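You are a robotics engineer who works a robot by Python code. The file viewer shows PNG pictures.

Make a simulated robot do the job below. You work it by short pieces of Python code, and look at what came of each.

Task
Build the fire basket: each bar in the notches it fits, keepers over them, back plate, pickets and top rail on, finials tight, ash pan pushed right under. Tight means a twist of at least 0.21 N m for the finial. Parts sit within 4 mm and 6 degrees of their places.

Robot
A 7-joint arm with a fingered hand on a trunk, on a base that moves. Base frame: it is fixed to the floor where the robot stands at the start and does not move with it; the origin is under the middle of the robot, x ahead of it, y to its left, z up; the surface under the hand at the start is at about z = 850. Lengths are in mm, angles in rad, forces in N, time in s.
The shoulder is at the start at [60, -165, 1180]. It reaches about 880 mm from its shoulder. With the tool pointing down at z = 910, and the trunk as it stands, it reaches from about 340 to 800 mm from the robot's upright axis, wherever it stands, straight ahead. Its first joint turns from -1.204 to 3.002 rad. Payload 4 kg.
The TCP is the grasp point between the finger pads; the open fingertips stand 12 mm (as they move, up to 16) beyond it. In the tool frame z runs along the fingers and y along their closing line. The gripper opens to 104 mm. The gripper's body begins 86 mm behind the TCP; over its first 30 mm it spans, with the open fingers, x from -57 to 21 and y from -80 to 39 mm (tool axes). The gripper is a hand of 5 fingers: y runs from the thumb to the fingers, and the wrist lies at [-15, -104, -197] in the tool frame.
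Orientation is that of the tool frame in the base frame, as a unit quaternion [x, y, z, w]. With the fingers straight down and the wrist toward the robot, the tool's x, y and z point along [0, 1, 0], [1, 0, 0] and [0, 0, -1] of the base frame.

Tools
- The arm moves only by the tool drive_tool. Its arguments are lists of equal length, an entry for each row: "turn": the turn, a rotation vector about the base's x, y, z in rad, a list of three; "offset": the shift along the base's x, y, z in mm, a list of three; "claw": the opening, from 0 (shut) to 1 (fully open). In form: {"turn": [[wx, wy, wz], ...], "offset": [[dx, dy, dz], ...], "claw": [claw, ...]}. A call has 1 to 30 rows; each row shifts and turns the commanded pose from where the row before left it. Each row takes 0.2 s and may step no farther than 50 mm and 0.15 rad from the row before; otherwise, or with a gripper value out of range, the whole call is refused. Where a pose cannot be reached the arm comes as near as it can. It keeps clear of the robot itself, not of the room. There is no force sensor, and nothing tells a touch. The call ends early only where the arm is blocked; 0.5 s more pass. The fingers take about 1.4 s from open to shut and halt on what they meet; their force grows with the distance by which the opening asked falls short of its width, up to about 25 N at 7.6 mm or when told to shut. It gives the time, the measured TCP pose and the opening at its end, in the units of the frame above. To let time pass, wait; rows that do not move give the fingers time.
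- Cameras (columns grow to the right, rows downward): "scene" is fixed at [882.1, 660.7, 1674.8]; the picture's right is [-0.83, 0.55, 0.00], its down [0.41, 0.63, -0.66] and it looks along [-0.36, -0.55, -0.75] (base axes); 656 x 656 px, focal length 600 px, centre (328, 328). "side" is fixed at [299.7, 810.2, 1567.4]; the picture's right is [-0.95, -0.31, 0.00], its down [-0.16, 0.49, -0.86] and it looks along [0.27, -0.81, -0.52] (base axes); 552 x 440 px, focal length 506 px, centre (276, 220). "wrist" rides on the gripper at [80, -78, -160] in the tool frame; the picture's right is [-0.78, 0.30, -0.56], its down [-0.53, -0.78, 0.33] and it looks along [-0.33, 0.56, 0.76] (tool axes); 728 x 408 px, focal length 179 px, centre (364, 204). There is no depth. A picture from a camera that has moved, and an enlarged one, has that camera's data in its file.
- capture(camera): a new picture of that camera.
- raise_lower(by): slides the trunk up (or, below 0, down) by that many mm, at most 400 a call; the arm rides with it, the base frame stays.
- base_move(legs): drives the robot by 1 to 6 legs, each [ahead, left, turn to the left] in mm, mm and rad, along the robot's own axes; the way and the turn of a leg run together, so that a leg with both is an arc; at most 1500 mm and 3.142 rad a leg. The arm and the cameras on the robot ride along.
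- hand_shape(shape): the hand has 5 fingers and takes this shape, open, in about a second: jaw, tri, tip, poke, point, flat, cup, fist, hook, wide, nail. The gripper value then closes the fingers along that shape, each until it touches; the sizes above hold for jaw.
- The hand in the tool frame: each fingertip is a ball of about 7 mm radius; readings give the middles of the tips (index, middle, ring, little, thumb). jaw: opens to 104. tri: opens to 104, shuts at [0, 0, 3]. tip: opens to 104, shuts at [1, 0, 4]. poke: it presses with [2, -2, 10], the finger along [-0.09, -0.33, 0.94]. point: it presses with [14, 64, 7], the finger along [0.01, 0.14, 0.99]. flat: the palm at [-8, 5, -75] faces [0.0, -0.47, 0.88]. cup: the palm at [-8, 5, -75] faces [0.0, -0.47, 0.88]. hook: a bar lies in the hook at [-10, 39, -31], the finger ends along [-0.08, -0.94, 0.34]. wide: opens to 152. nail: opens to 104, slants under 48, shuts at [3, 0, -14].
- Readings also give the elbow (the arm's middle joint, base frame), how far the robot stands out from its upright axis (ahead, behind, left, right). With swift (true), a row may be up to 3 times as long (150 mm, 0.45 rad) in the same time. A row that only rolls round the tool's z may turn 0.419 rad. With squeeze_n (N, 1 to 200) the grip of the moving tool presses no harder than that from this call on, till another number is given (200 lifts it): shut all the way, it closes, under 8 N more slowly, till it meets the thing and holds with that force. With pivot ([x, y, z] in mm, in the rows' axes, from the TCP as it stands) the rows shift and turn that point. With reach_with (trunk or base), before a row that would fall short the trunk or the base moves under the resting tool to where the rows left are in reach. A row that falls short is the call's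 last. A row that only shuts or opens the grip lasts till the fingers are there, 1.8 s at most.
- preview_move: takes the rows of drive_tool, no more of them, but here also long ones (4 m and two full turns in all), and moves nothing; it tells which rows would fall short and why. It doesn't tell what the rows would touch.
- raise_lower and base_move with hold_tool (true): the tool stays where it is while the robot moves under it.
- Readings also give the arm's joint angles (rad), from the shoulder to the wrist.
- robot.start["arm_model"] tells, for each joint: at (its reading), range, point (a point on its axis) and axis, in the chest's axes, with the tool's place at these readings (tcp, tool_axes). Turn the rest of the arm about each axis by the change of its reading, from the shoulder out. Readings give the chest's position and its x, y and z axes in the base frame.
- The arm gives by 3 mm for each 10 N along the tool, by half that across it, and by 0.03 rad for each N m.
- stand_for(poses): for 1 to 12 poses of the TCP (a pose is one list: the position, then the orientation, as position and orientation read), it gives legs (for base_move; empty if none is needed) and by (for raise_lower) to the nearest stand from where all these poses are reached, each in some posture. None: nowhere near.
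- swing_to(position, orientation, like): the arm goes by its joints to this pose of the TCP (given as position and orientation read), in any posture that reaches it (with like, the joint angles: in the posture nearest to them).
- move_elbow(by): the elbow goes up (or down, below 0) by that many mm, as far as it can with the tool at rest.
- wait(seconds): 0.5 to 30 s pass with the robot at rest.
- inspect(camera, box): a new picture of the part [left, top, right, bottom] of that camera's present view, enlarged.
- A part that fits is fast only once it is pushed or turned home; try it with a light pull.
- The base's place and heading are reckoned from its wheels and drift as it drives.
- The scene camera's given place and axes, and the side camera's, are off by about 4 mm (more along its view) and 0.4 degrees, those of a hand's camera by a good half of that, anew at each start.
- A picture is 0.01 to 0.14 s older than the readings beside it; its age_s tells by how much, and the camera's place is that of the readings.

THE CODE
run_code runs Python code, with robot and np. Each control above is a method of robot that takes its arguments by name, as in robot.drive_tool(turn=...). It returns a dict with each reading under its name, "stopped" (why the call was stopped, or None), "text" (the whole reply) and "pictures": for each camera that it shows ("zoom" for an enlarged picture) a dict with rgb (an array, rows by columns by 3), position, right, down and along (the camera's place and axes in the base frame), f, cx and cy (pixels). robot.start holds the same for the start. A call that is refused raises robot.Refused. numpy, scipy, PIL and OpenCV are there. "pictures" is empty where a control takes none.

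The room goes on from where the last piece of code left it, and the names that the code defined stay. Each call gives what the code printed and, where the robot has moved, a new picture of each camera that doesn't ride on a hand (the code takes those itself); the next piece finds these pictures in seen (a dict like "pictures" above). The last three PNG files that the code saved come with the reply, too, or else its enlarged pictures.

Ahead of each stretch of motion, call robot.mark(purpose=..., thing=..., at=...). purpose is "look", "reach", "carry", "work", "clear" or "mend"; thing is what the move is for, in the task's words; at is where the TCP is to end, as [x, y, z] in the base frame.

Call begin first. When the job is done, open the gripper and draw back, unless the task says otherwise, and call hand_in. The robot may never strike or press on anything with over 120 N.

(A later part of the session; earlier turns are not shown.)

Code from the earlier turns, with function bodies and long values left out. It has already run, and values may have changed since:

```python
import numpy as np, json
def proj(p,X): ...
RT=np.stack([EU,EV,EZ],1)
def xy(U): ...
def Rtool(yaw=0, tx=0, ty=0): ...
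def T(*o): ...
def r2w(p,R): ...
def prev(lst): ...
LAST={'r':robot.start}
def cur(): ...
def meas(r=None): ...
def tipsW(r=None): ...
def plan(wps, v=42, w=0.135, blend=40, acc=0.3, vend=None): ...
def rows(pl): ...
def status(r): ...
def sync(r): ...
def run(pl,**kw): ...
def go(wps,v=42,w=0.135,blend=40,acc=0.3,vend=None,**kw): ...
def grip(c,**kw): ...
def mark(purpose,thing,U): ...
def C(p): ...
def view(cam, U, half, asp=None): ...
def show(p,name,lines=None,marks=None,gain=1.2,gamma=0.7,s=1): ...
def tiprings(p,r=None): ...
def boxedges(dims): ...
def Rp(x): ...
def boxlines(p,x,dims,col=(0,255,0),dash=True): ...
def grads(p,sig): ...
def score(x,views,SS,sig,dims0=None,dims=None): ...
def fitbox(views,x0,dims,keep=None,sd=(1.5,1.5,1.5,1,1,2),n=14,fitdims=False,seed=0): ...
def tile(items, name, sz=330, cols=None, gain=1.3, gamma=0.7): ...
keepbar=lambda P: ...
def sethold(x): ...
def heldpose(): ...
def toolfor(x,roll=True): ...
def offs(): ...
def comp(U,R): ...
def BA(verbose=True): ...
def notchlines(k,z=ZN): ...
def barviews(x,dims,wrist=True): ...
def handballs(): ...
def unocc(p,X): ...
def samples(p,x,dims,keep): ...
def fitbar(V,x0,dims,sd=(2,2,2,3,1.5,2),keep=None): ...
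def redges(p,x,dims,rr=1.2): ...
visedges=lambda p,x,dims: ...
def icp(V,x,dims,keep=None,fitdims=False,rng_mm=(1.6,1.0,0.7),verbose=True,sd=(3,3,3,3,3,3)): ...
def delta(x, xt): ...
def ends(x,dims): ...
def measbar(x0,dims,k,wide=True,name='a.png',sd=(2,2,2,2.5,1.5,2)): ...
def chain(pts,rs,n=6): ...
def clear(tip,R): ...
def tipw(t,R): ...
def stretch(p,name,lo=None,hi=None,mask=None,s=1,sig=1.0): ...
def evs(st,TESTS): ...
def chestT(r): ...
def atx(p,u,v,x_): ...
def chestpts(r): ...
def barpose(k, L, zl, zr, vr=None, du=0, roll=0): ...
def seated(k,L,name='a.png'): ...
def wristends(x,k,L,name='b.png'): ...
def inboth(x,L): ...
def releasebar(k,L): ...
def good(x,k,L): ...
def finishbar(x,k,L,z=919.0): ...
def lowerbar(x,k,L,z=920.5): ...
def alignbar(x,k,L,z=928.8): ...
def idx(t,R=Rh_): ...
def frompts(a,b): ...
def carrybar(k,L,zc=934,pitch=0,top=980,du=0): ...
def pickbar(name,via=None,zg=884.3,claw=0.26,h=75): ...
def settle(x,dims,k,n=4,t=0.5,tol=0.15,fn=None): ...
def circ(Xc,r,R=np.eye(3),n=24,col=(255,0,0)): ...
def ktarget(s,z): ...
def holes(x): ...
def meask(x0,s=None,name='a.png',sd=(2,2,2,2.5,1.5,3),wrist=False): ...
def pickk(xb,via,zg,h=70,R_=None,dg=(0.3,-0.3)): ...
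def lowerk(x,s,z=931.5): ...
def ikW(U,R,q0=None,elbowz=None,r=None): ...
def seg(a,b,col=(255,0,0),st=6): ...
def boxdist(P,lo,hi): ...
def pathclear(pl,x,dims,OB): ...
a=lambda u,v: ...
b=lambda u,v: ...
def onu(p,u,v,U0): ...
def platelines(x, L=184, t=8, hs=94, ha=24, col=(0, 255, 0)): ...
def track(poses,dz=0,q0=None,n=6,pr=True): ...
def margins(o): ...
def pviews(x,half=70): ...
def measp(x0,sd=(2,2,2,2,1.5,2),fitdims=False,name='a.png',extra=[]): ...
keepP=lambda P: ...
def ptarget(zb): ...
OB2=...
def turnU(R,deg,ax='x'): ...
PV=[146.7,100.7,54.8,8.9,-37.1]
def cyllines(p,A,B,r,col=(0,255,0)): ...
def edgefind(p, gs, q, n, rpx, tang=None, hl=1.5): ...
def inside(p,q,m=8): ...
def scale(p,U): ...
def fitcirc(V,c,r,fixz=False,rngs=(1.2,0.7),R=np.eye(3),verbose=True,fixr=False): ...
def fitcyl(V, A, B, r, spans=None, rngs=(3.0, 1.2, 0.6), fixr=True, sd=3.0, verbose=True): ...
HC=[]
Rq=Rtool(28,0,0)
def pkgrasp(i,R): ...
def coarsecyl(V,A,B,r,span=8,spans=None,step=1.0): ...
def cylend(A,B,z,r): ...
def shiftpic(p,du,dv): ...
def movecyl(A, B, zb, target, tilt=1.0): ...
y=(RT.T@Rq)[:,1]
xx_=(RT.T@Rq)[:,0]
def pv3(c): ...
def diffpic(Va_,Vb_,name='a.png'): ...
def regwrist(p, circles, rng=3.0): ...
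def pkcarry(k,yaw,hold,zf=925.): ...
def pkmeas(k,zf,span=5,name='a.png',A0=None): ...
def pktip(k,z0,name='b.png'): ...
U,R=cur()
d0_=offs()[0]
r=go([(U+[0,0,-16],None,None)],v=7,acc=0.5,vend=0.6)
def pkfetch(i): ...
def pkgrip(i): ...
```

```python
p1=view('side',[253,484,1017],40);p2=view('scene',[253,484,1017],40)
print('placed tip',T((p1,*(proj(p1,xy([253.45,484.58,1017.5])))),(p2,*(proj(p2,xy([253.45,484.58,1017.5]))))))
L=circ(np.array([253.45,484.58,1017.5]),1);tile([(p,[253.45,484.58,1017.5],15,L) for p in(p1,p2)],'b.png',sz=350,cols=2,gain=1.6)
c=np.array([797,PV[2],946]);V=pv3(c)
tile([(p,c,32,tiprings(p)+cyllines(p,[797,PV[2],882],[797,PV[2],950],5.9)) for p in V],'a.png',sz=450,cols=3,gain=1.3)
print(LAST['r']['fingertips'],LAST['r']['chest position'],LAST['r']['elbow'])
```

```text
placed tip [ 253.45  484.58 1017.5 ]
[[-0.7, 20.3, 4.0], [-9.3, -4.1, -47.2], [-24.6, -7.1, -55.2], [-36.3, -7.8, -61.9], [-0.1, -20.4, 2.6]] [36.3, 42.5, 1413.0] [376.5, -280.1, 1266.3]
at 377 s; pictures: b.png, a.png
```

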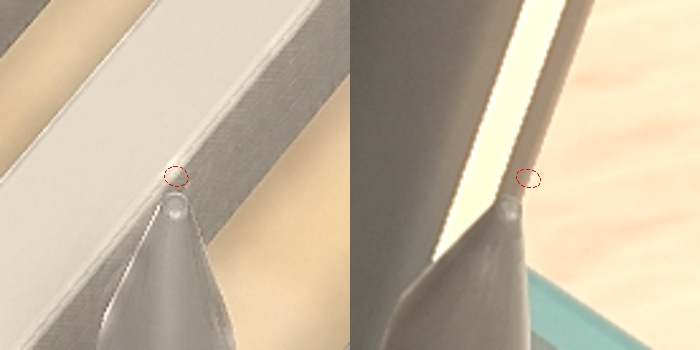

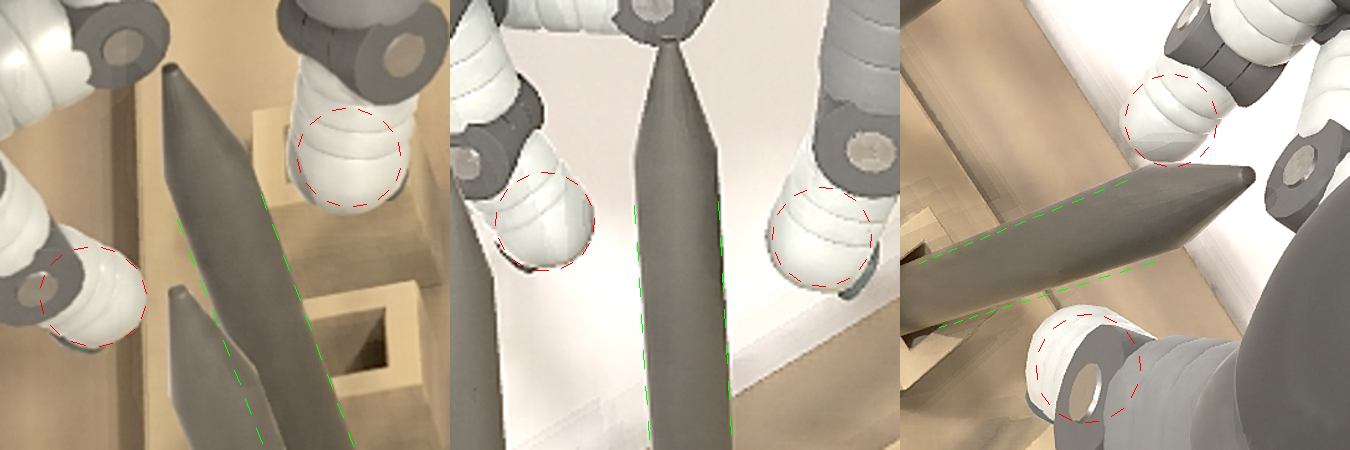

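```python
U,R=cur()
r=go([(U+1.9*xx_+[0,0,2],None,0.2)],v=2,acc=1,vend=1)
pkgrip(2)
```

```text
t 379.0 meas [797.26  54.89 952.7 ] meas-cmd [ 1.35  0.31 -1.8 ] rot(mrad) [-4. -0. -1.] gap 23.2 q [ 0.95  0.78 -1.22  0.86  1.21 -0.57  0.14] stopped: None
t 380.5 meas [796.66  55.11 953.1 ] meas-cmd [ 0.75  0.53 -1.4 ] rot(mrad) [-4. -0. -1.] gap 11.7 q [ 0.95  0.79 -1.22  0.87  1.2  -0.57  0.15] stopped: None
t 382.1 meas [796.79  55.04 964.1 ] meas-cmd [ 0.88  0.46 -2.4 ] rot(mrad) [-4. -0. -1.] gap 11.7 q [ 0.96  0.8  -1.22  0.9   1.19 -0.59  0.17] stopped: None
11.7 [1.0, 11.6, 3.8] [0.4, -11.3, 2.2]
at 382 s; pictures: scene, side, c.png
```

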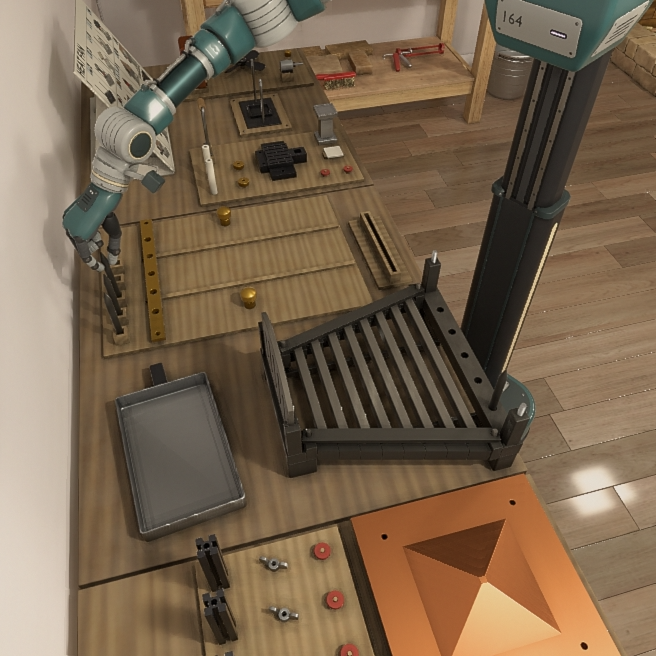

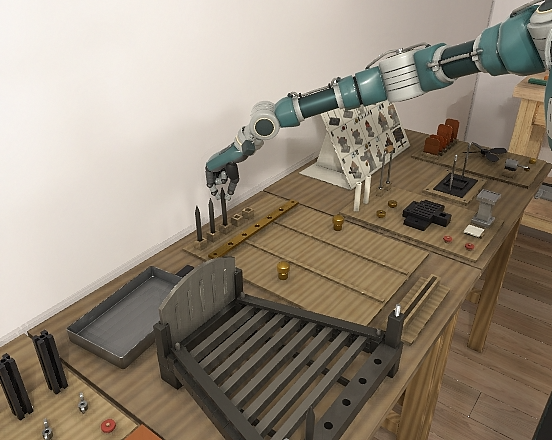

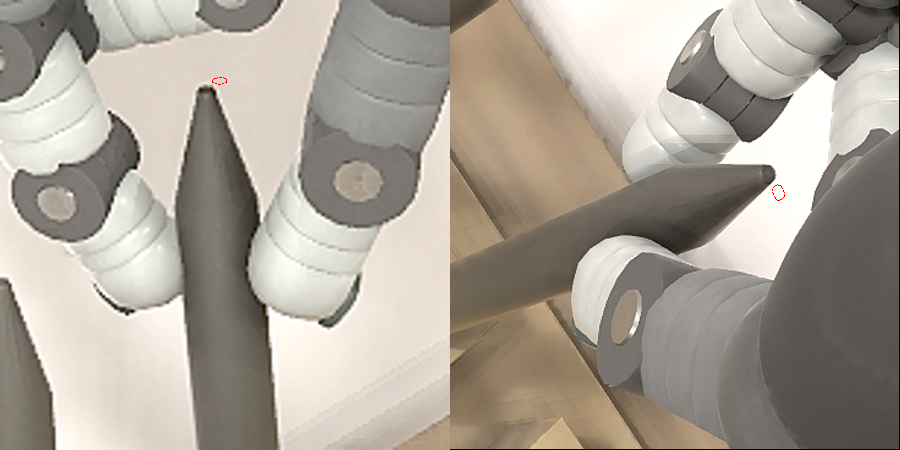

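```python
def creep(c,t=0.8):
    Va_=[view('side',c,40)];r=robot.wait(seconds=t);LAST['r']=r;Vb_=[view('side',c,40)]
    import cv2
    a0=Va_[0]['rgb'].mean(2).astype(np.float32);a1=Vb_[0]['rgb'].mean(2).astype(np.float32)
    q=proj(Va_[0],xy(c)).astype(int);s=scale(Va_[0],c);hw=int(6*s);tm=a0[q[1]-hw:q[1]+int(1.6*hw),q[0]-hw:q[0]+hw]
    ar=a1[q[1]-hw-20:q[1]+int(1.6*hw)+20,q[0]-hw-20:q[0]+hw+20];m=cv2.matchTemplate(ar,tm,cv2.TM_CCOEFF_NORMED);j,i=np.unravel_index(m.argmax(),m.shape)
    d=np.array([i-20,j-20])/s;print('point moved mm',d.round(2),'match %.2f'%m.max(),r['finger_gap'],r['fingertips'][0],r['fingertips'][4]);return np.linalg.norm(d)
d=creep(np.array([797.5,PV[2]+1,986]))
```

```text
point moved mm [ 0.41 -0.41] match 0.94 11.7 [1.0, 11.6, 3.8] [0.4, -11.3, 2.2]
at 383 s; pictures: scene, side, 1095_zoom.png, 1097_zoom.png
```

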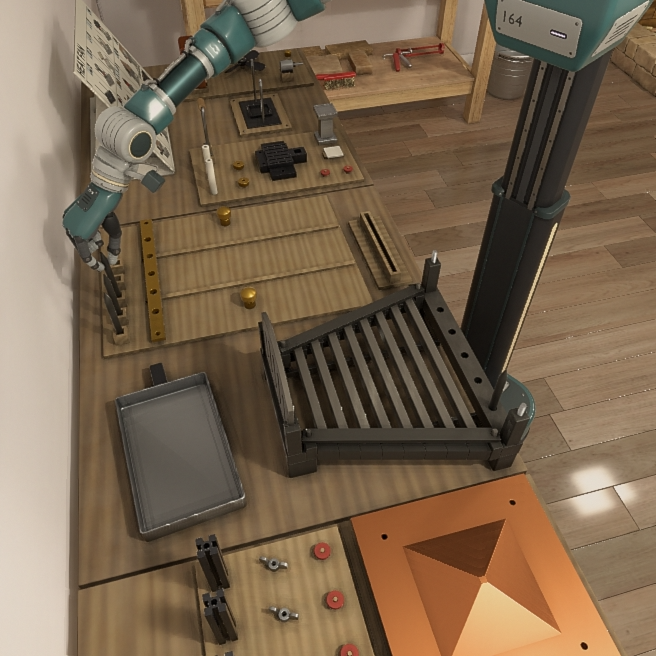

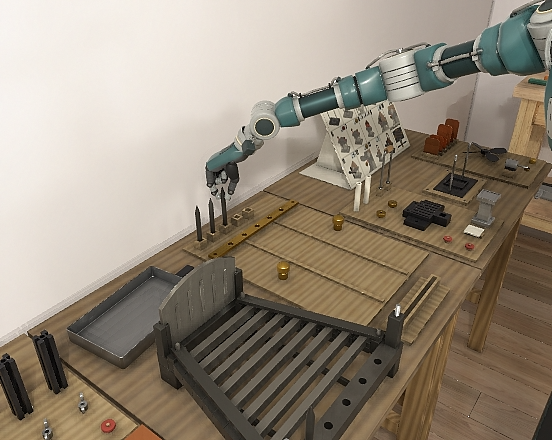

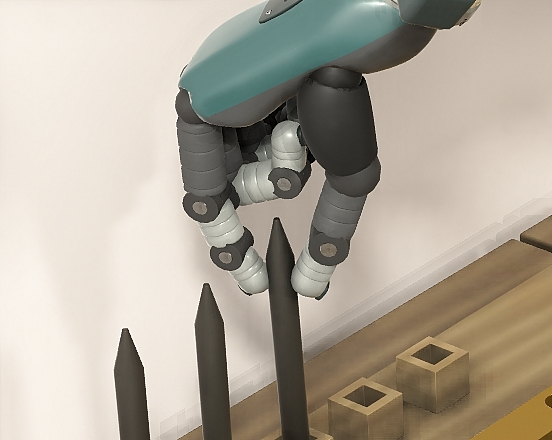

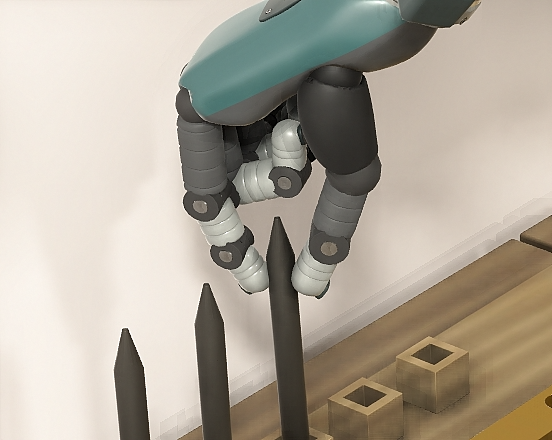

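```python
RPK=5.7
def pkcarry(k,yaw,hold,zf=925.,extra=(2,0,0)):
    U,R=cur();Rh=Rtool(yaw,0,0);Rt=RT.T@Rh
    T_=HC[k]*[1,1,0]+[0,0,zf]-Rt@hold-np.array([0.9,1.3,-1.6])+extra
    mark('carry','picket',T_-[0,0,28])
    wps=[(np.r_[U[:2],995],None,None,10),([690,U[1]+15,1034],None,None,60),([400,min(T_[1]-20,290),1056],Rh,None,90),(T_+[18,-8,22],Rh,None,20),(T_,Rh,None)]
    pl=plan(wps,v=38,w=0.08,acc=0.18,vend=0.5)
    o=track([cur()]+[(U,R) for U,R,c in pl],n=1,pr=False);m=margins(o);print(m,len(pl),o[-1][0]);assert m[1]<0.5
    U0,R0_c=cur();pathclear(pl,np.r_[U0+(RT.T@R0_c)@hold+[0,0,59],0,0,0],[12,12,118],{k_:OB2[k_] for k_ in('FRpost','BRpost','fin','frame')}|{'plate':([552,286,900],[563,474,1035])})
    r=run(pl);r=robot.wait(seconds=0.5);LAST['r']=r;print(r['finger_gap'],r['fingertips'][0],r['fingertips'][4])
pkcarry(3,40,np.array([0.7,0.2,95.5]))
A,B=pkmeas(3,925,span=7)
```

```text
(array([1.95, 0.39, 1.06, 0.42, 1.66, 0.33, 1.61]), np.float64(0.0)) 28 [ 0.8  -0.01 -1.5   1.73  0.17 -1.65  1.39]
28 rows {'FRpost': (131.3, 17), 'BRpost': (67.4, 12), 'fin': (44.5, 9), 'frame': (0.0, 24), 'plate': (80.1, 12)}
t 389.6 meas [ 255.24  432.89 1021.  ] meas-cmd [ 0.5   2.32 -1.1 ] rot(mrad) [ 4. -1.  3.] gap 10.9 q [ 0.82 -0.   -1.52  1.74  0.18 -1.65  1.41] stopped: None
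10.9 [1.4, 11.5, 2.8] [-0.2, -12.4, 2.4]
coarse 3.99 of 4
cyl [255.88 432.17 930.  ] [256.06 431.15 995.  ] r 5.80 n 50 med 0.35 out 2
foot - hole [ 2.52 -0.29  5.09] tilt deg [ 0.16 -0.89]
at 390 s; pictures: scene, side, a.png
```

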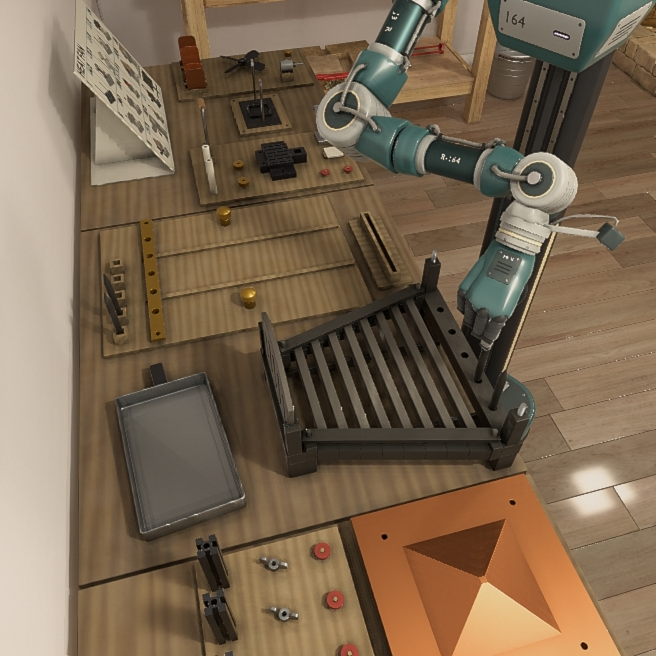

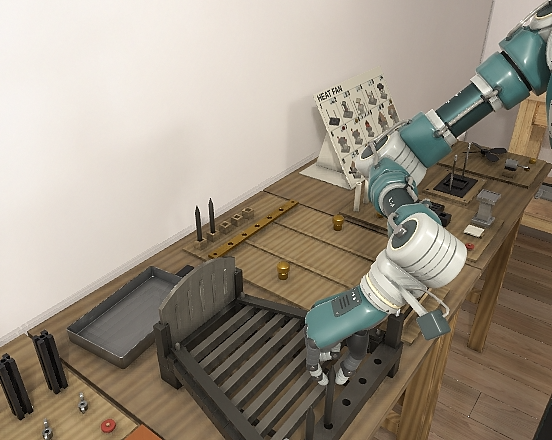

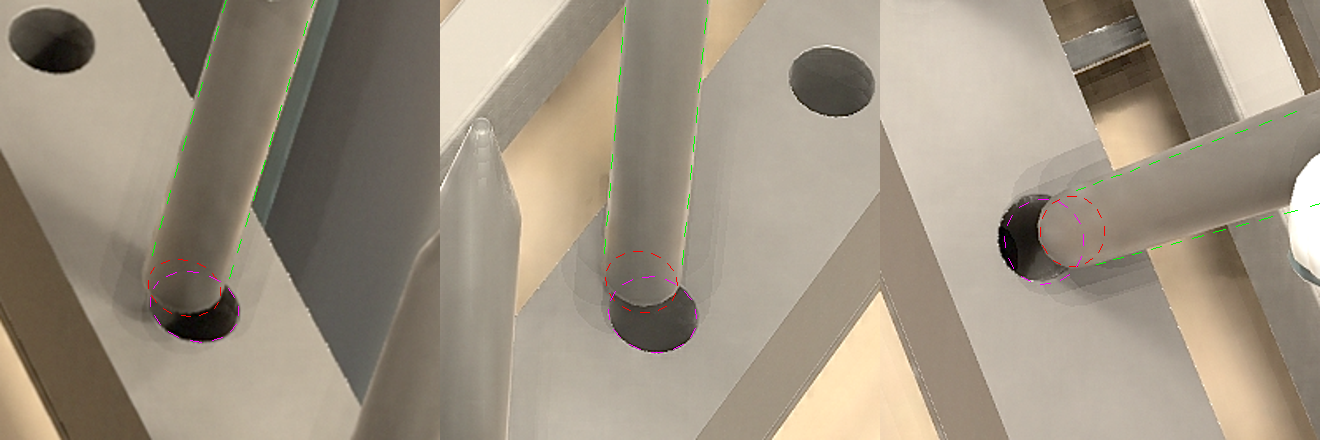

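```python
def pkalign(k,A,B,zf):
    U,R=movecyl(A,B,zf,np.r_[HC[k][:2],922.5],tilt=0.5)
    r=go([(U,R,None)],v=2.5,w=0.015,acc=0.6,vend=1)
    r=robot.wait(seconds=0.5);LAST['r']=r
    return pkmeas(k,922.5,span=3)
def pktip(k,z0,name='b.png'):
    h=HC[k];V=[view('side',np.r_[h[:2],z0],40),view('scene',np.r_[h[:2],z0],30),view('scene',h+[0,0,10],30)]
    L=sum([circ(np.r_[h[:2],z],1,col=c) for z,c in((z0-5,(0,0,255)),(z0,(255,0,0)),(z0+5,(0,0,255)))],[])
    tile([(V[0],np.r_[h[:2],z0],22,L),(V[1],np.r_[h[:2],z0],22,L),(V[2],h+[0,0,5],18,circ(h,6.47,col=(255,0,255)))],name,sz=400,cols=3,gain=1.6)
def pkin(k,A,B,dz=9):
    f=cylend(A,B,922.5,5)[1];e=np.r_[(HC[k]-f)[:2],0];assert np.linalg.norm(e)<1.3
    U,R=cur();d0_=offs()[0]
    r=go([(U+e+[0,0,-0.8],None,None,0.3),(U+e+[0,0,-dz],None,None)],v=3.5,acc=0.4,vend=1)
    print('extra give',offs()[0]-d0_,r['finger_gap']);pktip(k,922.5-dz+117.5)
A,B=pkalign(3,A,B,926.3);pkin(3,A,B)
```

```text
t 391.2 meas [ 252.15  432.38 1015.  ] meas-cmd [ 0.06  0.75 -3.31] rot(mrad) [-4. -4.  3.] gap 10.9 q [ 0.81 -0.01 -1.53  1.73  0.18 -1.65  1.41] stopped: None
coarse 3.99 of 4
cyl [252.6  430.64 927.5 ] [253.32 431.57 992.5 ] r 5.70 n 53 med 0.47 out 4
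foot - hole [-0.8  -1.97  2.59] tilt deg [0.63 0.82]
Traceback (most recent call last):
  File "code171", line 15, in <module>
    A,B=pkalign(3,A,B,926.3);pkin(3,A,B)
                             ~~~~^^^^^^^
  File "code171", line 11, in pkin
    f=cylend(A,B,922.5,5)[1];e=np.r_[(HC[k]-f)[:2],0];assert np.linalg.norm(e)<1.3
                                                             ^^^^^^^^^^^^^^^^^^^^^
AssertionError
at 392 s; pictures: scene, side, a.png
```

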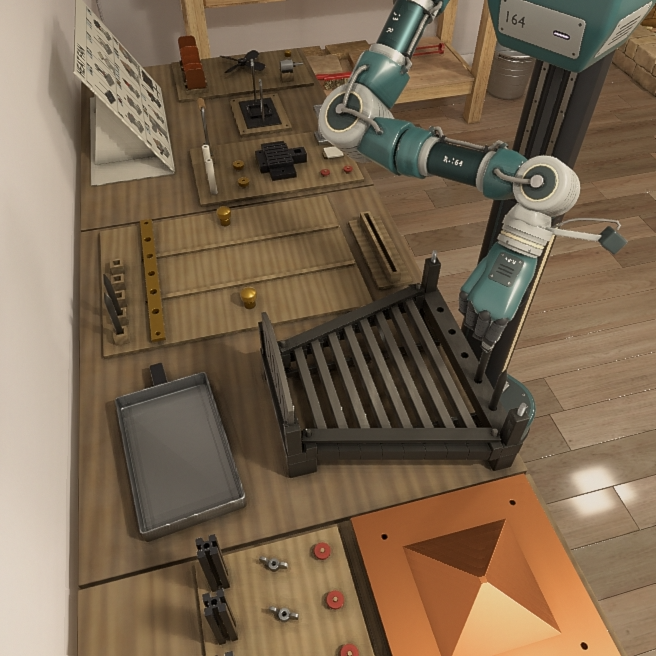

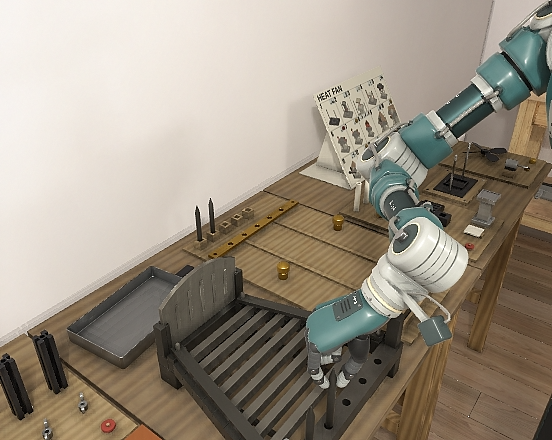

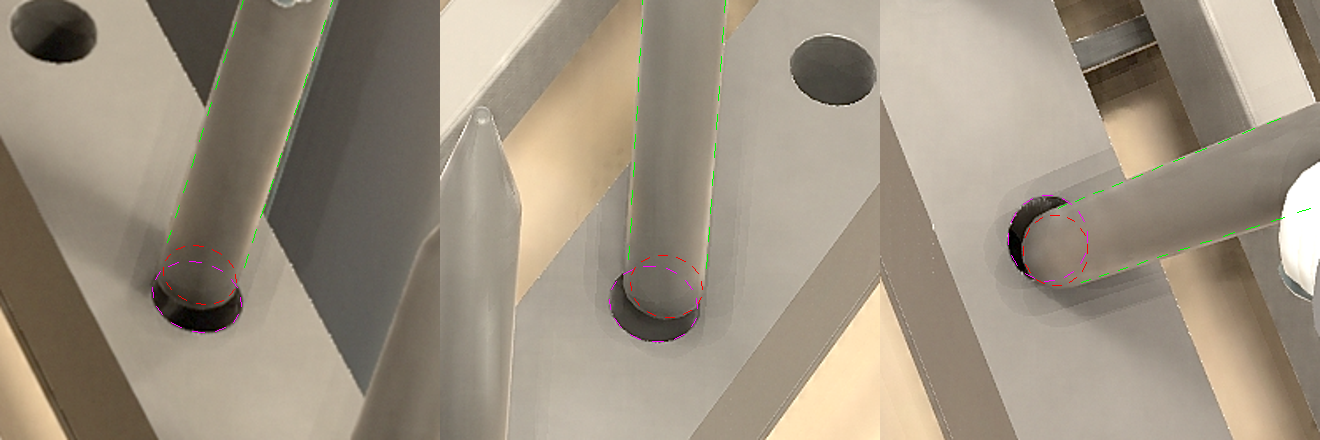

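```python
def pknudge(k,A,B,gain=0.85):
    f=cylend(A,B,922.3,5)[1];e=np.r_[(HC[k]-f)[:2],0]*gain;U,R=cur()
    r=go([(U+e,None,None)],v=1.2,acc=0.8,vend=1);r=robot.wait(seconds=0.5);LAST['r']=r
    return pkmeas(k,922.3,span=3)
A,B=pknudge(3,A,B)
if np.linalg.norm((HC[3]-cylend(A,B,922.3,5)[1])[:2])<0.9: pkin(3,A,B)
```

```text
t 392.4 meas [ 253.69  433.11 1017.2 ] meas-cmd [ 0.92 -0.19 -1.11] rot(mrad) [-4. -4.  3.] gap 11.2 q [ 0.82 -0.02 -1.52  1.72  0.18 -1.65  1.41] stopped: None
coarse 3.97 of 4
cyl [253.12 432.49 927.3 ] [254.53 432.23 992.3 ] r 5.63 n 45 med 0.61 out 4
foot - hole [-0.33 -0.02  2.39] tilt deg [ 1.24 -0.23]
t 394.2 meas [ 253.44  434.82 1006.9 ] meas-cmd [ 0.34  1.49 -2.41] rot(mrad) [-4. -4.  3.] gap 11.9 q [ 0.81 -0.01 -1.53  1.71  0.17 -1.63  1.41] stopped: None
extra give [-0.68  1.65 -1.3 ] 11.9
at 394 s; pictures: scene, side, a.png, b.png
```

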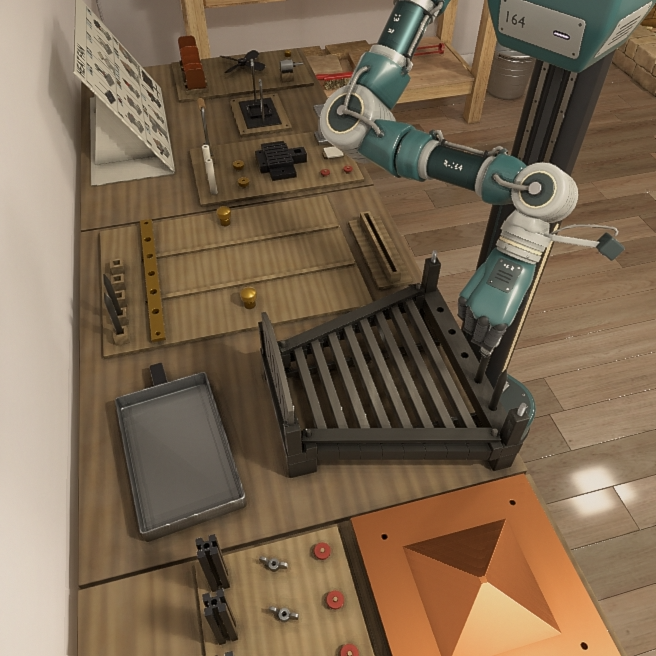

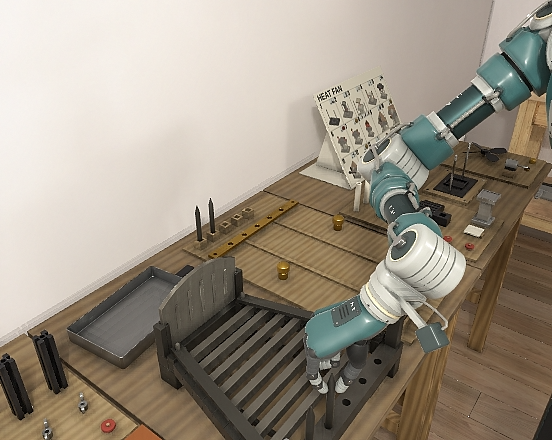

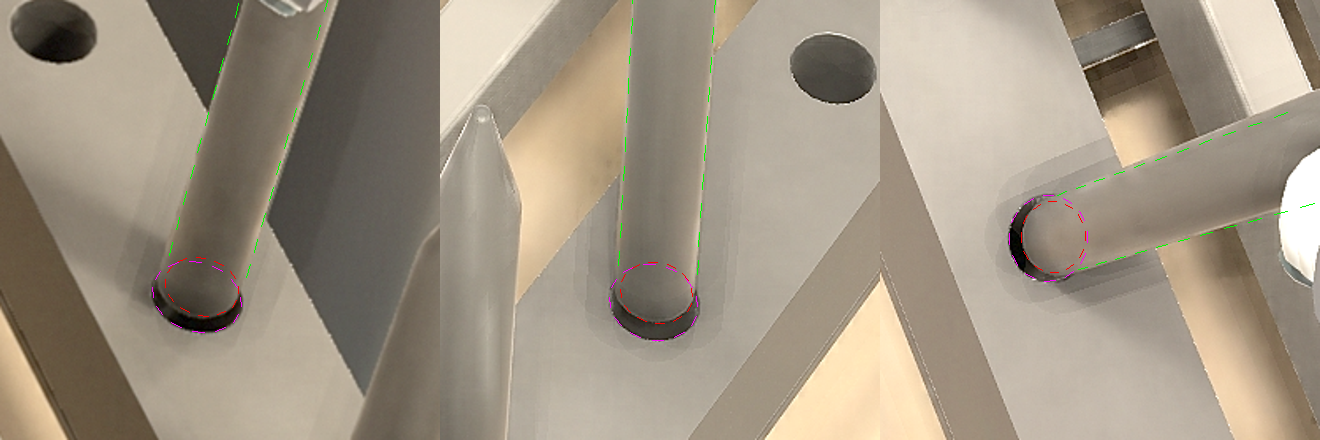

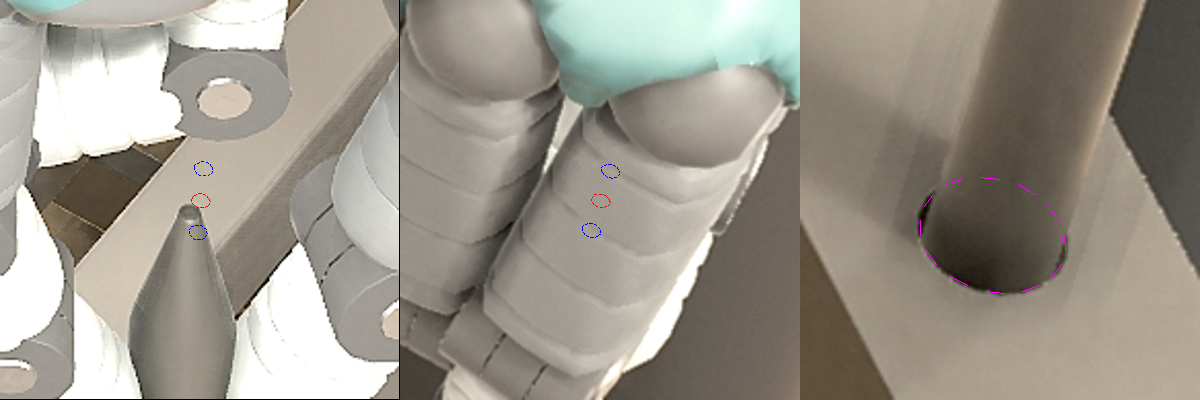

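```python
def pkhome(dz):
    U,R=cur();d0_=offs()[0]
    r=go([(U+[-0.3,0,-dz],None,None)],v=7,acc=0.5,vend=0.6);print('extra give',offs()[0]-d0_,r['finger_gap'])
Rq=Rtool(18,0,0);y=(RT.T@Rq)[:,1];xx_=(RT.T@Rq)[:,0]
def pkfetch(i):
    U,R=cur();mark('clear','picket',U+[0,0,50])
    r=grip(0.24)
    g=np.array([797.0-1.0,PV[i]-0.4,953.5]);mark('reach','picket',g)
    wps=[(U+[0,0,52],None,None,22),([480,min(U[1]-60,225),1078],Rtool(28),None,100),(g+[-25,0,62],Rq,None,30),(g+[0,0,40],Rq,None,12),(g,Rq,None)]
    pl=plan(wps,v=44,vend=0.3)
    o=track([cur()]+[(U,R) for U,R,c in pl],n=1,pr=False);m=margins(o);print(m,len(pl),o[-1][0]);assert m[1]<0.5
    r=run(pl);tp=tipsW();c=np.array([797,PV[i],947])
    print('picket from index, thumb (tool x):',round((c-tp[0])@xx_,1),round((c-tp[4])@xx_,1),' along y',round((c-(tp[0]+tp[4])/2)@y,1))
    V=pv3(c);tile([(p,c,32,tiprings(p)+cyllines(p,[797,PV[i],882],[797,PV[i],950],5.9)) for p in V],'a.png',sz=450,cols=3,gain=1.3)
pkhome(15.5);pkfetch(1);pktip(3,1013.2)
```

```text
t 395.6 meas [254.64 434.38 991.7 ] meas-cmd [ 1.84  1.05 -2.11] rot(mrad) [-4. -4.  3.] gap 10.2 q [ 0.79 -0.01 -1.55  1.68  0.15 -1.59  1.42] stopped: None
extra give [ 1.5  -0.44  0.3 ] 10.2
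t 397.1 meas [254.67 434.91 991.6 ] meas-cmd [ 1.87  1.59 -2.21] rot(mrad) [-4. -4.  3.] gap 25.9 q [ 0.79 -0.01 -1.55  1.67  0.15 -1.59  1.42] stopped: None
(array([1.94, 0.39, 1.02, 0.4 , 1.98, 0.29, 1.58]), np.float64(0.0)) 25 [ 0.94  0.66 -1.14  0.83  0.88 -0.66  0.52]
t 403.0 meas [796.57 101.27 951.9 ] meas-cmd [ 0.57  0.97 -1.6 ] rot(mrad) [-3. -1.  7.] gap 25.9 q [ 0.94  0.67 -1.15  0.85  0.87 -0.67  0.53] stopped: None
picket from index, thumb (tool x): -1.2 -0.1  along y 0.3
at 403 s; pictures: scene, side, a.png, b.png
```

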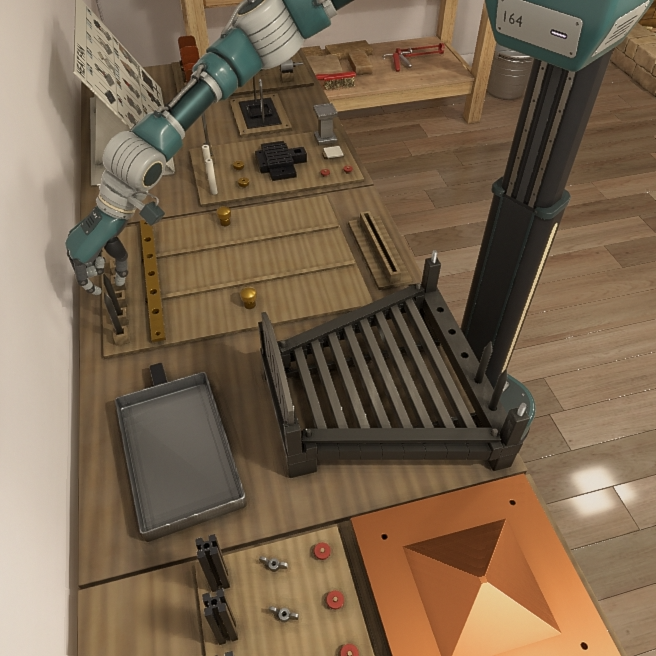

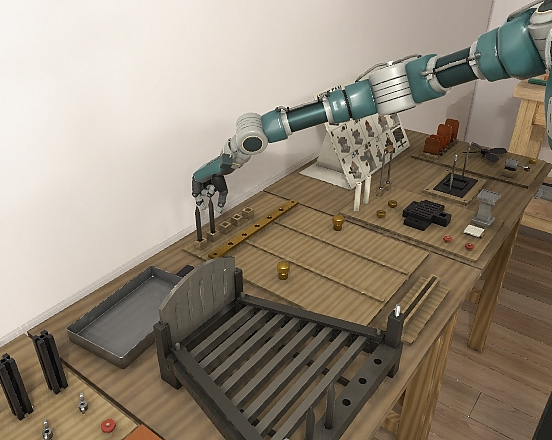

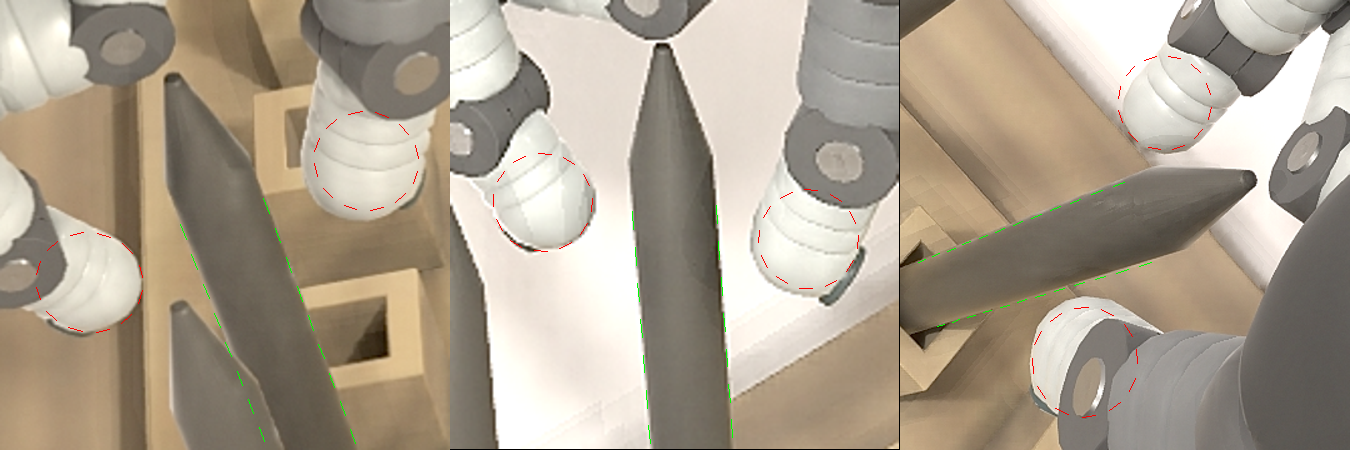

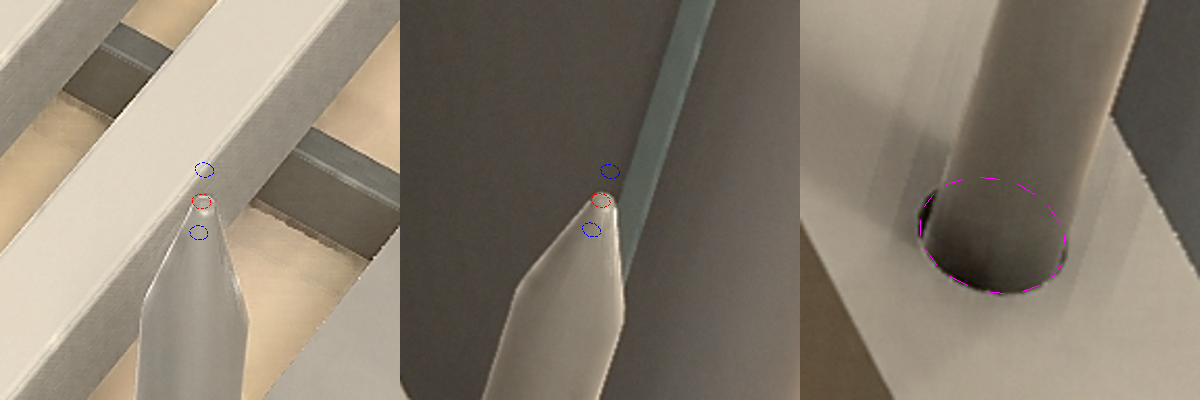

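```python
pkgrip(1);d=creep(np.array([797.3,PV[1]+0.5,986]),0.6)
c=[797,PV[1],965];V=[view('side',c,40),view('wrist',c,35)];tile([(p,c,32,circ(np.array([797,PV[1],988.2]),1)) for p in V],'c.png',sz=450,cols=2,gain=1.2)
```

```text
t 404.5 meas [796.22 101.69 952.  ] meas-cmd [ 0.22  1.39 -1.5 ] rot(mrad) [-3. -1.  7.] gap 7.5 q [ 0.94  0.67 -1.15  0.85  0.87 -0.67  0.54] stopped: None
t 406.1 meas [797.45 100.83 962.7 ] meas-cmd [ 1.45  0.53 -2.8 ] rot(mrad) [-3. -1.  7.] gap 6.1 q [ 0.95  0.69 -1.14  0.89  0.86 -0.7   0.55] stopped: None
6.1 [0.9, 10.9, 3.7] [0.3, -10.8, 3.2]
point moved mm [0.  0.4] match 0.97 6.1 [0.9, 10.9, 3.7] [0.3, -10.8, 3.2]
at 407 s; pictures: scene, side, c.png
```

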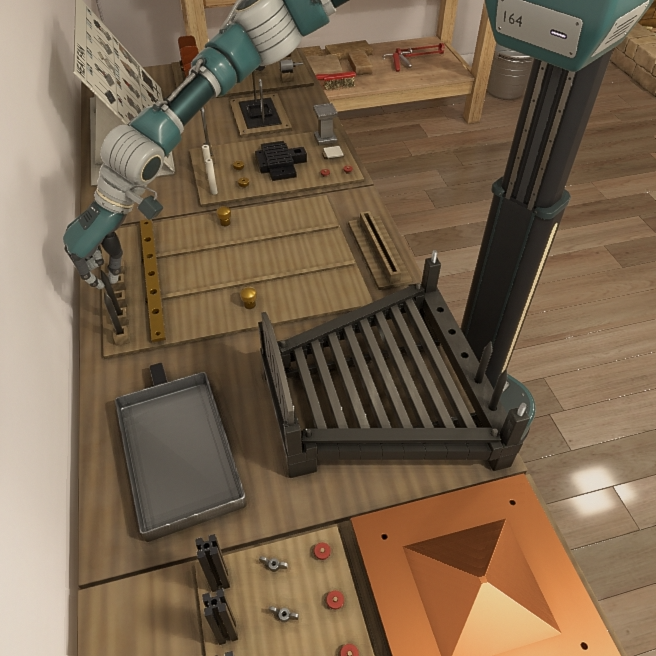

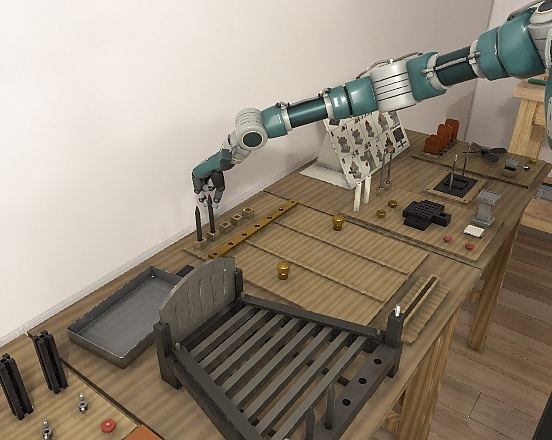

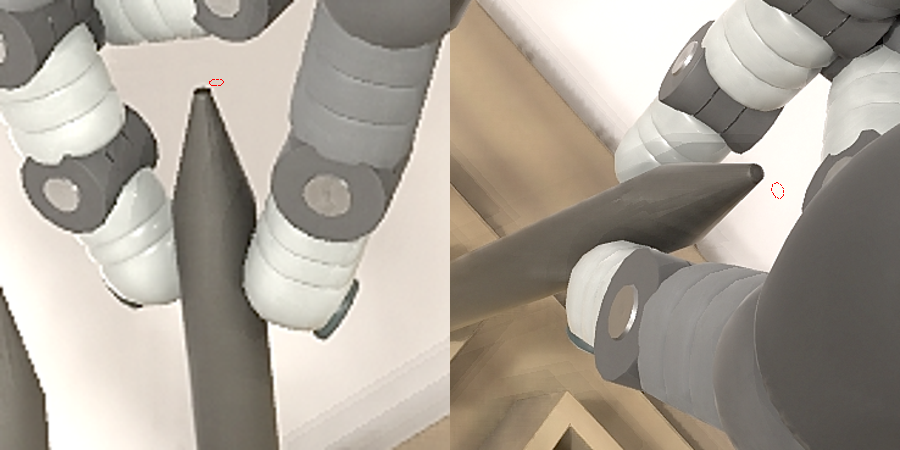

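```python
pkcarry(2,35,np.array([0.8,0.5,94.0]),zf=924.5,extra=(0.3,0,0))
A,B=pkmeas(2,924.5,span=7)
```

```text
(array([1.88, 0.48, 1.06, 0.42, 2.01, 0.21, 1.54]), np.float64(0.0)) 26 [ 0.73  0.08 -1.51  1.9   0.09 -1.77  1.46]
26 rows {'FRpost': (114.3, 17), 'BRpost': (52.8, 11), 'fin': (55.2, 8), 'frame': (0.0, 22), 'plate': (65.7, 11)}
t 412.9 meas [ 253.01  378.56 1017.5 ] meas-cmd [ 0.31  0.36 -2.6 ] rot(mrad) [1. 2. 1.] gap 7.6 q [ 0.75  0.1  -1.52  1.91  0.11 -1.76  1.48] stopped: None
7.6 [0.2, 11.9, 4.0] [0.3, -10.8, 3.2]
coarse 3.98 of 4
cyl [248.78 374.63 929.5 ] [252.59 378.41 994.5 ] r 5.69 n 54 med 0.69 out 13
foot - hole [-4.77 -6.1   4.66] tilt deg [3.36 3.33]
at 413 s; pictures: scene, side, a.png
```

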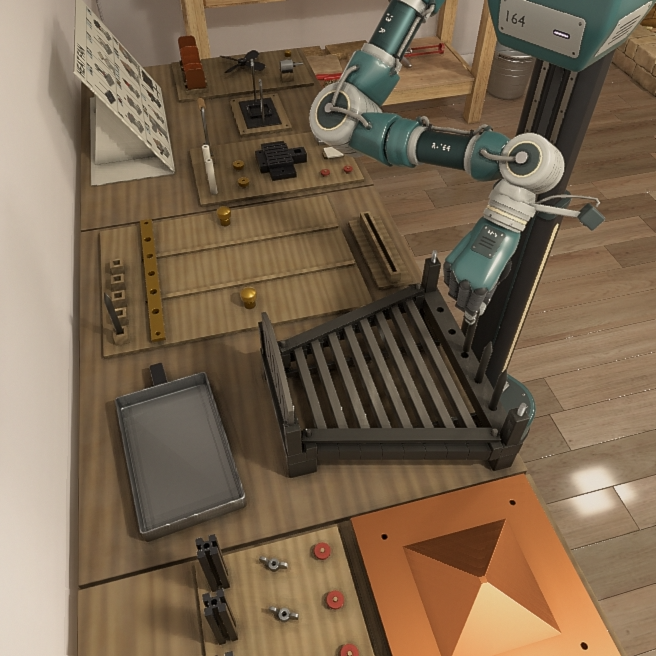

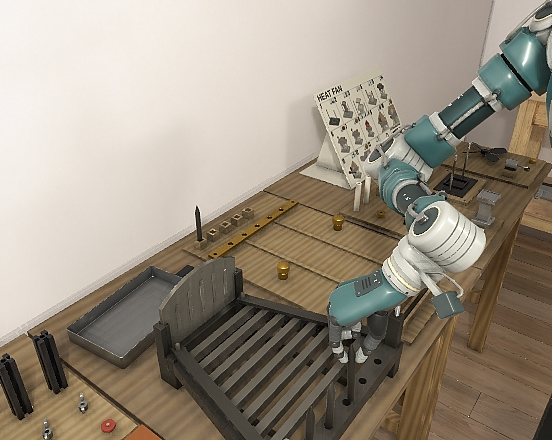

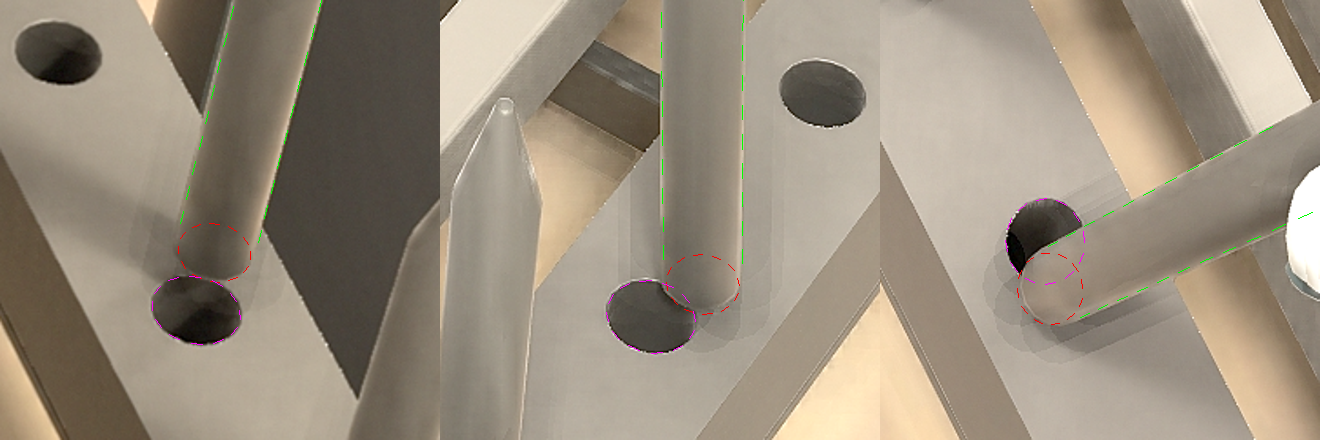

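```python
U,R=movecyl(A,B,924.5,np.r_[HC[2][:2],922.8],tilt=0.85)
r=go([(U,R,None)],v=3,w=0.025,acc=0.5,vend=1)
r=robot.wait(seconds=0.5);LAST['r']=r
A,B=pkmeas(2,922.8,span=4)
e=np.linalg.norm((HC[2]-cylend(A,B,922.5,5)[1])[:2])
if e>0.9:
    A,B=pknudge(2,A,B);e=np.linalg.norm((HC[2]-cylend(A,B,922.5,5)[1])[:2])
if e<0.9: pkin(2,A,B)
```

```text
t 415.0 meas [ 254.3   381.31 1016.  ] meas-cmd [ 1.59  1.72 -2.57] rot(mrad) [-3. -1.  3.] gap 7.6 q [ 0.74  0.1  -1.57  1.92  0.03 -1.75  1.51] stopped: None
coarse 4.00 of 4
cyl [254.38 381.73 927.8 ] [253.76 380.39 992.8 ] r 5.84 n 52 med 0.38 out 4
foot - hole [1.17 1.39 2.96] tilt deg [-0.54 -1.18]
t 416.3 meas [ 251.08  378.33 1016.4 ] meas-cmd [-0.63 -0.06 -2.17] rot(mrad) [-3. -1.  3.] gap 8.8 q [ 0.74  0.1  -1.57  1.92  0.03 -1.75  1.51] stopped: None
coarse 3.98 of 4
cyl [253.09 380.94 927.3 ] [252.63 379.72 992.3 ] r 5.83 n 49 med 0.51 out 2
foot - hole [-0.12  0.59  2.46] tilt deg [-0.41 -1.08]
t 418.2 meas [ 252.51  378.81 1006.5 ] meas-cmd [ 0.67  1.   -3.07] rot(mrad) [-3. -1.  1.] gap 8.8 q [ 0.73  0.1  -1.58  1.9   0.01 -1.74  1.52] stopped: None
extra give [ 1.07  1.1  -0.7 ] 8.8
at 418 s; pictures: scene, side, a.png, b.png
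```

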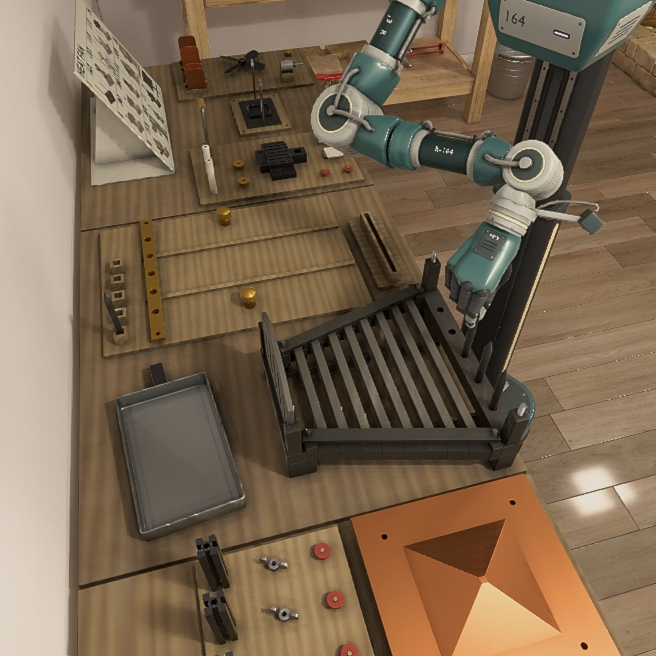

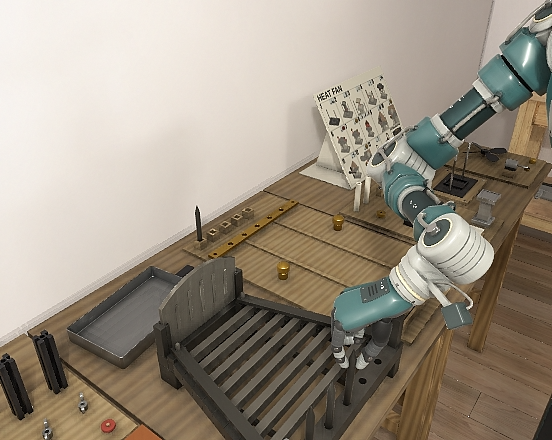

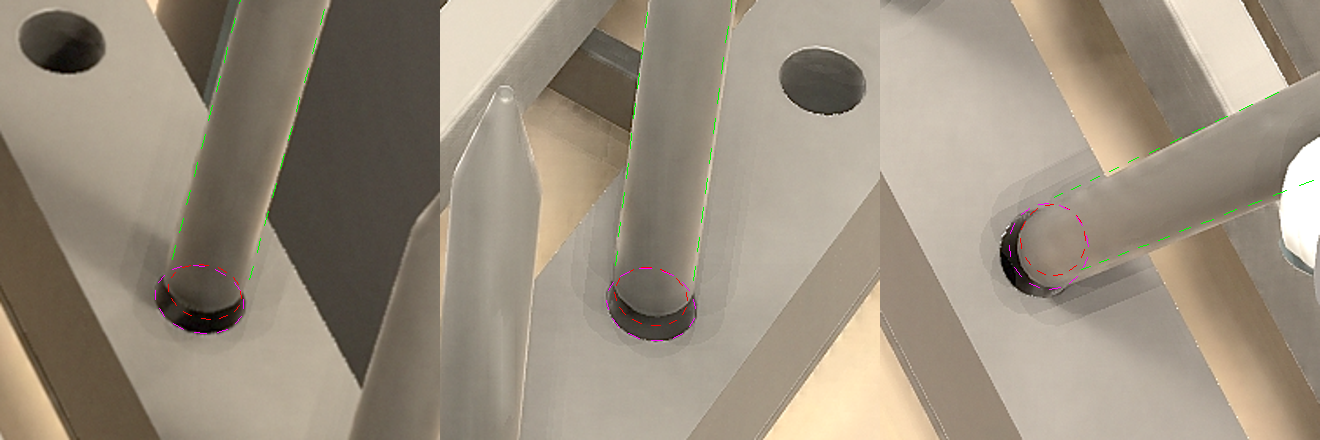

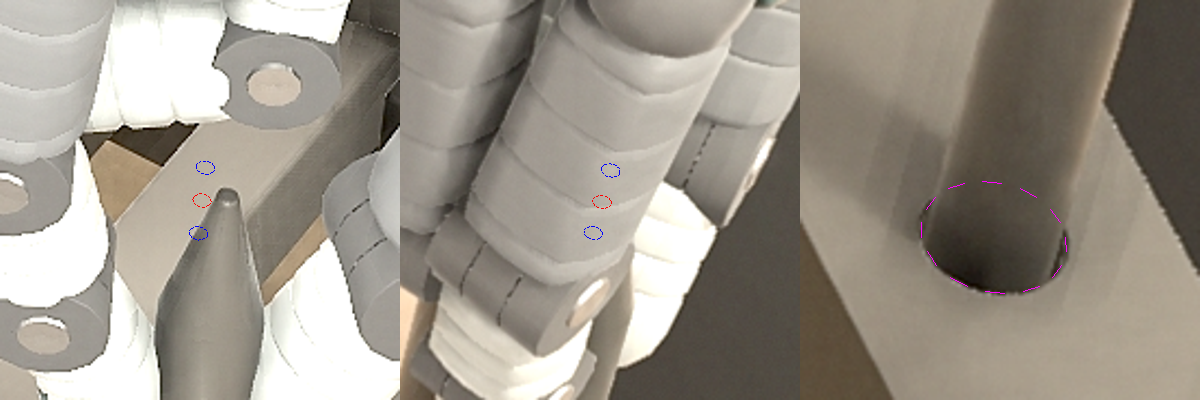

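```python
def pkhome(dz,sh=(0,0)):
    U,R=cur();d0_=offs()[0]
    r=go([(U+[sh[0],sh[1],-4],None,None,1),(U+[sh[0],sh[1],-dz],None,None)],v=7,acc=0.5,vend=0.6);print('extra give',offs()[0]-d0_,r['finger_gap'])
pkhome(16.5,(1.0,1.5));pkfetch(0);pktip(2,1013.2)
```

```text
t 419.8 meas [253.67 379.73 990.6 ] meas-cmd [ 0.83  0.42 -2.47] rot(mrad) [-4.  1.  3.] gap 8.8 q [ 0.71  0.11 -1.59  1.86 -0.01 -1.69  1.52] stopped: None
extra give [ 0.17 -0.58  0.6 ] 8.8
t 421.3 meas [253.67 379.73 991.  ] meas-cmd [ 0.83  0.42 -2.07] rot(mrad) [-3. -1.  3.] gap 26.6 q [ 0.71  0.11 -1.59  1.86 -0.01 -1.69  1.52] stopped: None
(array([1.86, 0.5 , 0.98, 0.36, 2.04, 0.2 , 1.48]), np.float64(0.0)) 23 [ 0.98  0.55 -1.13  0.73  0.83 -0.68  0.54]
t 426.9 meas [795.02 147.38 951.2 ] meas-cmd [-0.98  1.08 -2.3 ] rot(mrad) [-4.  0.  3.] gap 26.4 q [ 0.97  0.55 -1.13  0.76  0.8  -0.69  0.57] stopped: None
picket from index, thumb (tool x): -2.2 -1.0  along y 2.3
at 427 s; pictures: scene, side, a.png, b.png
```

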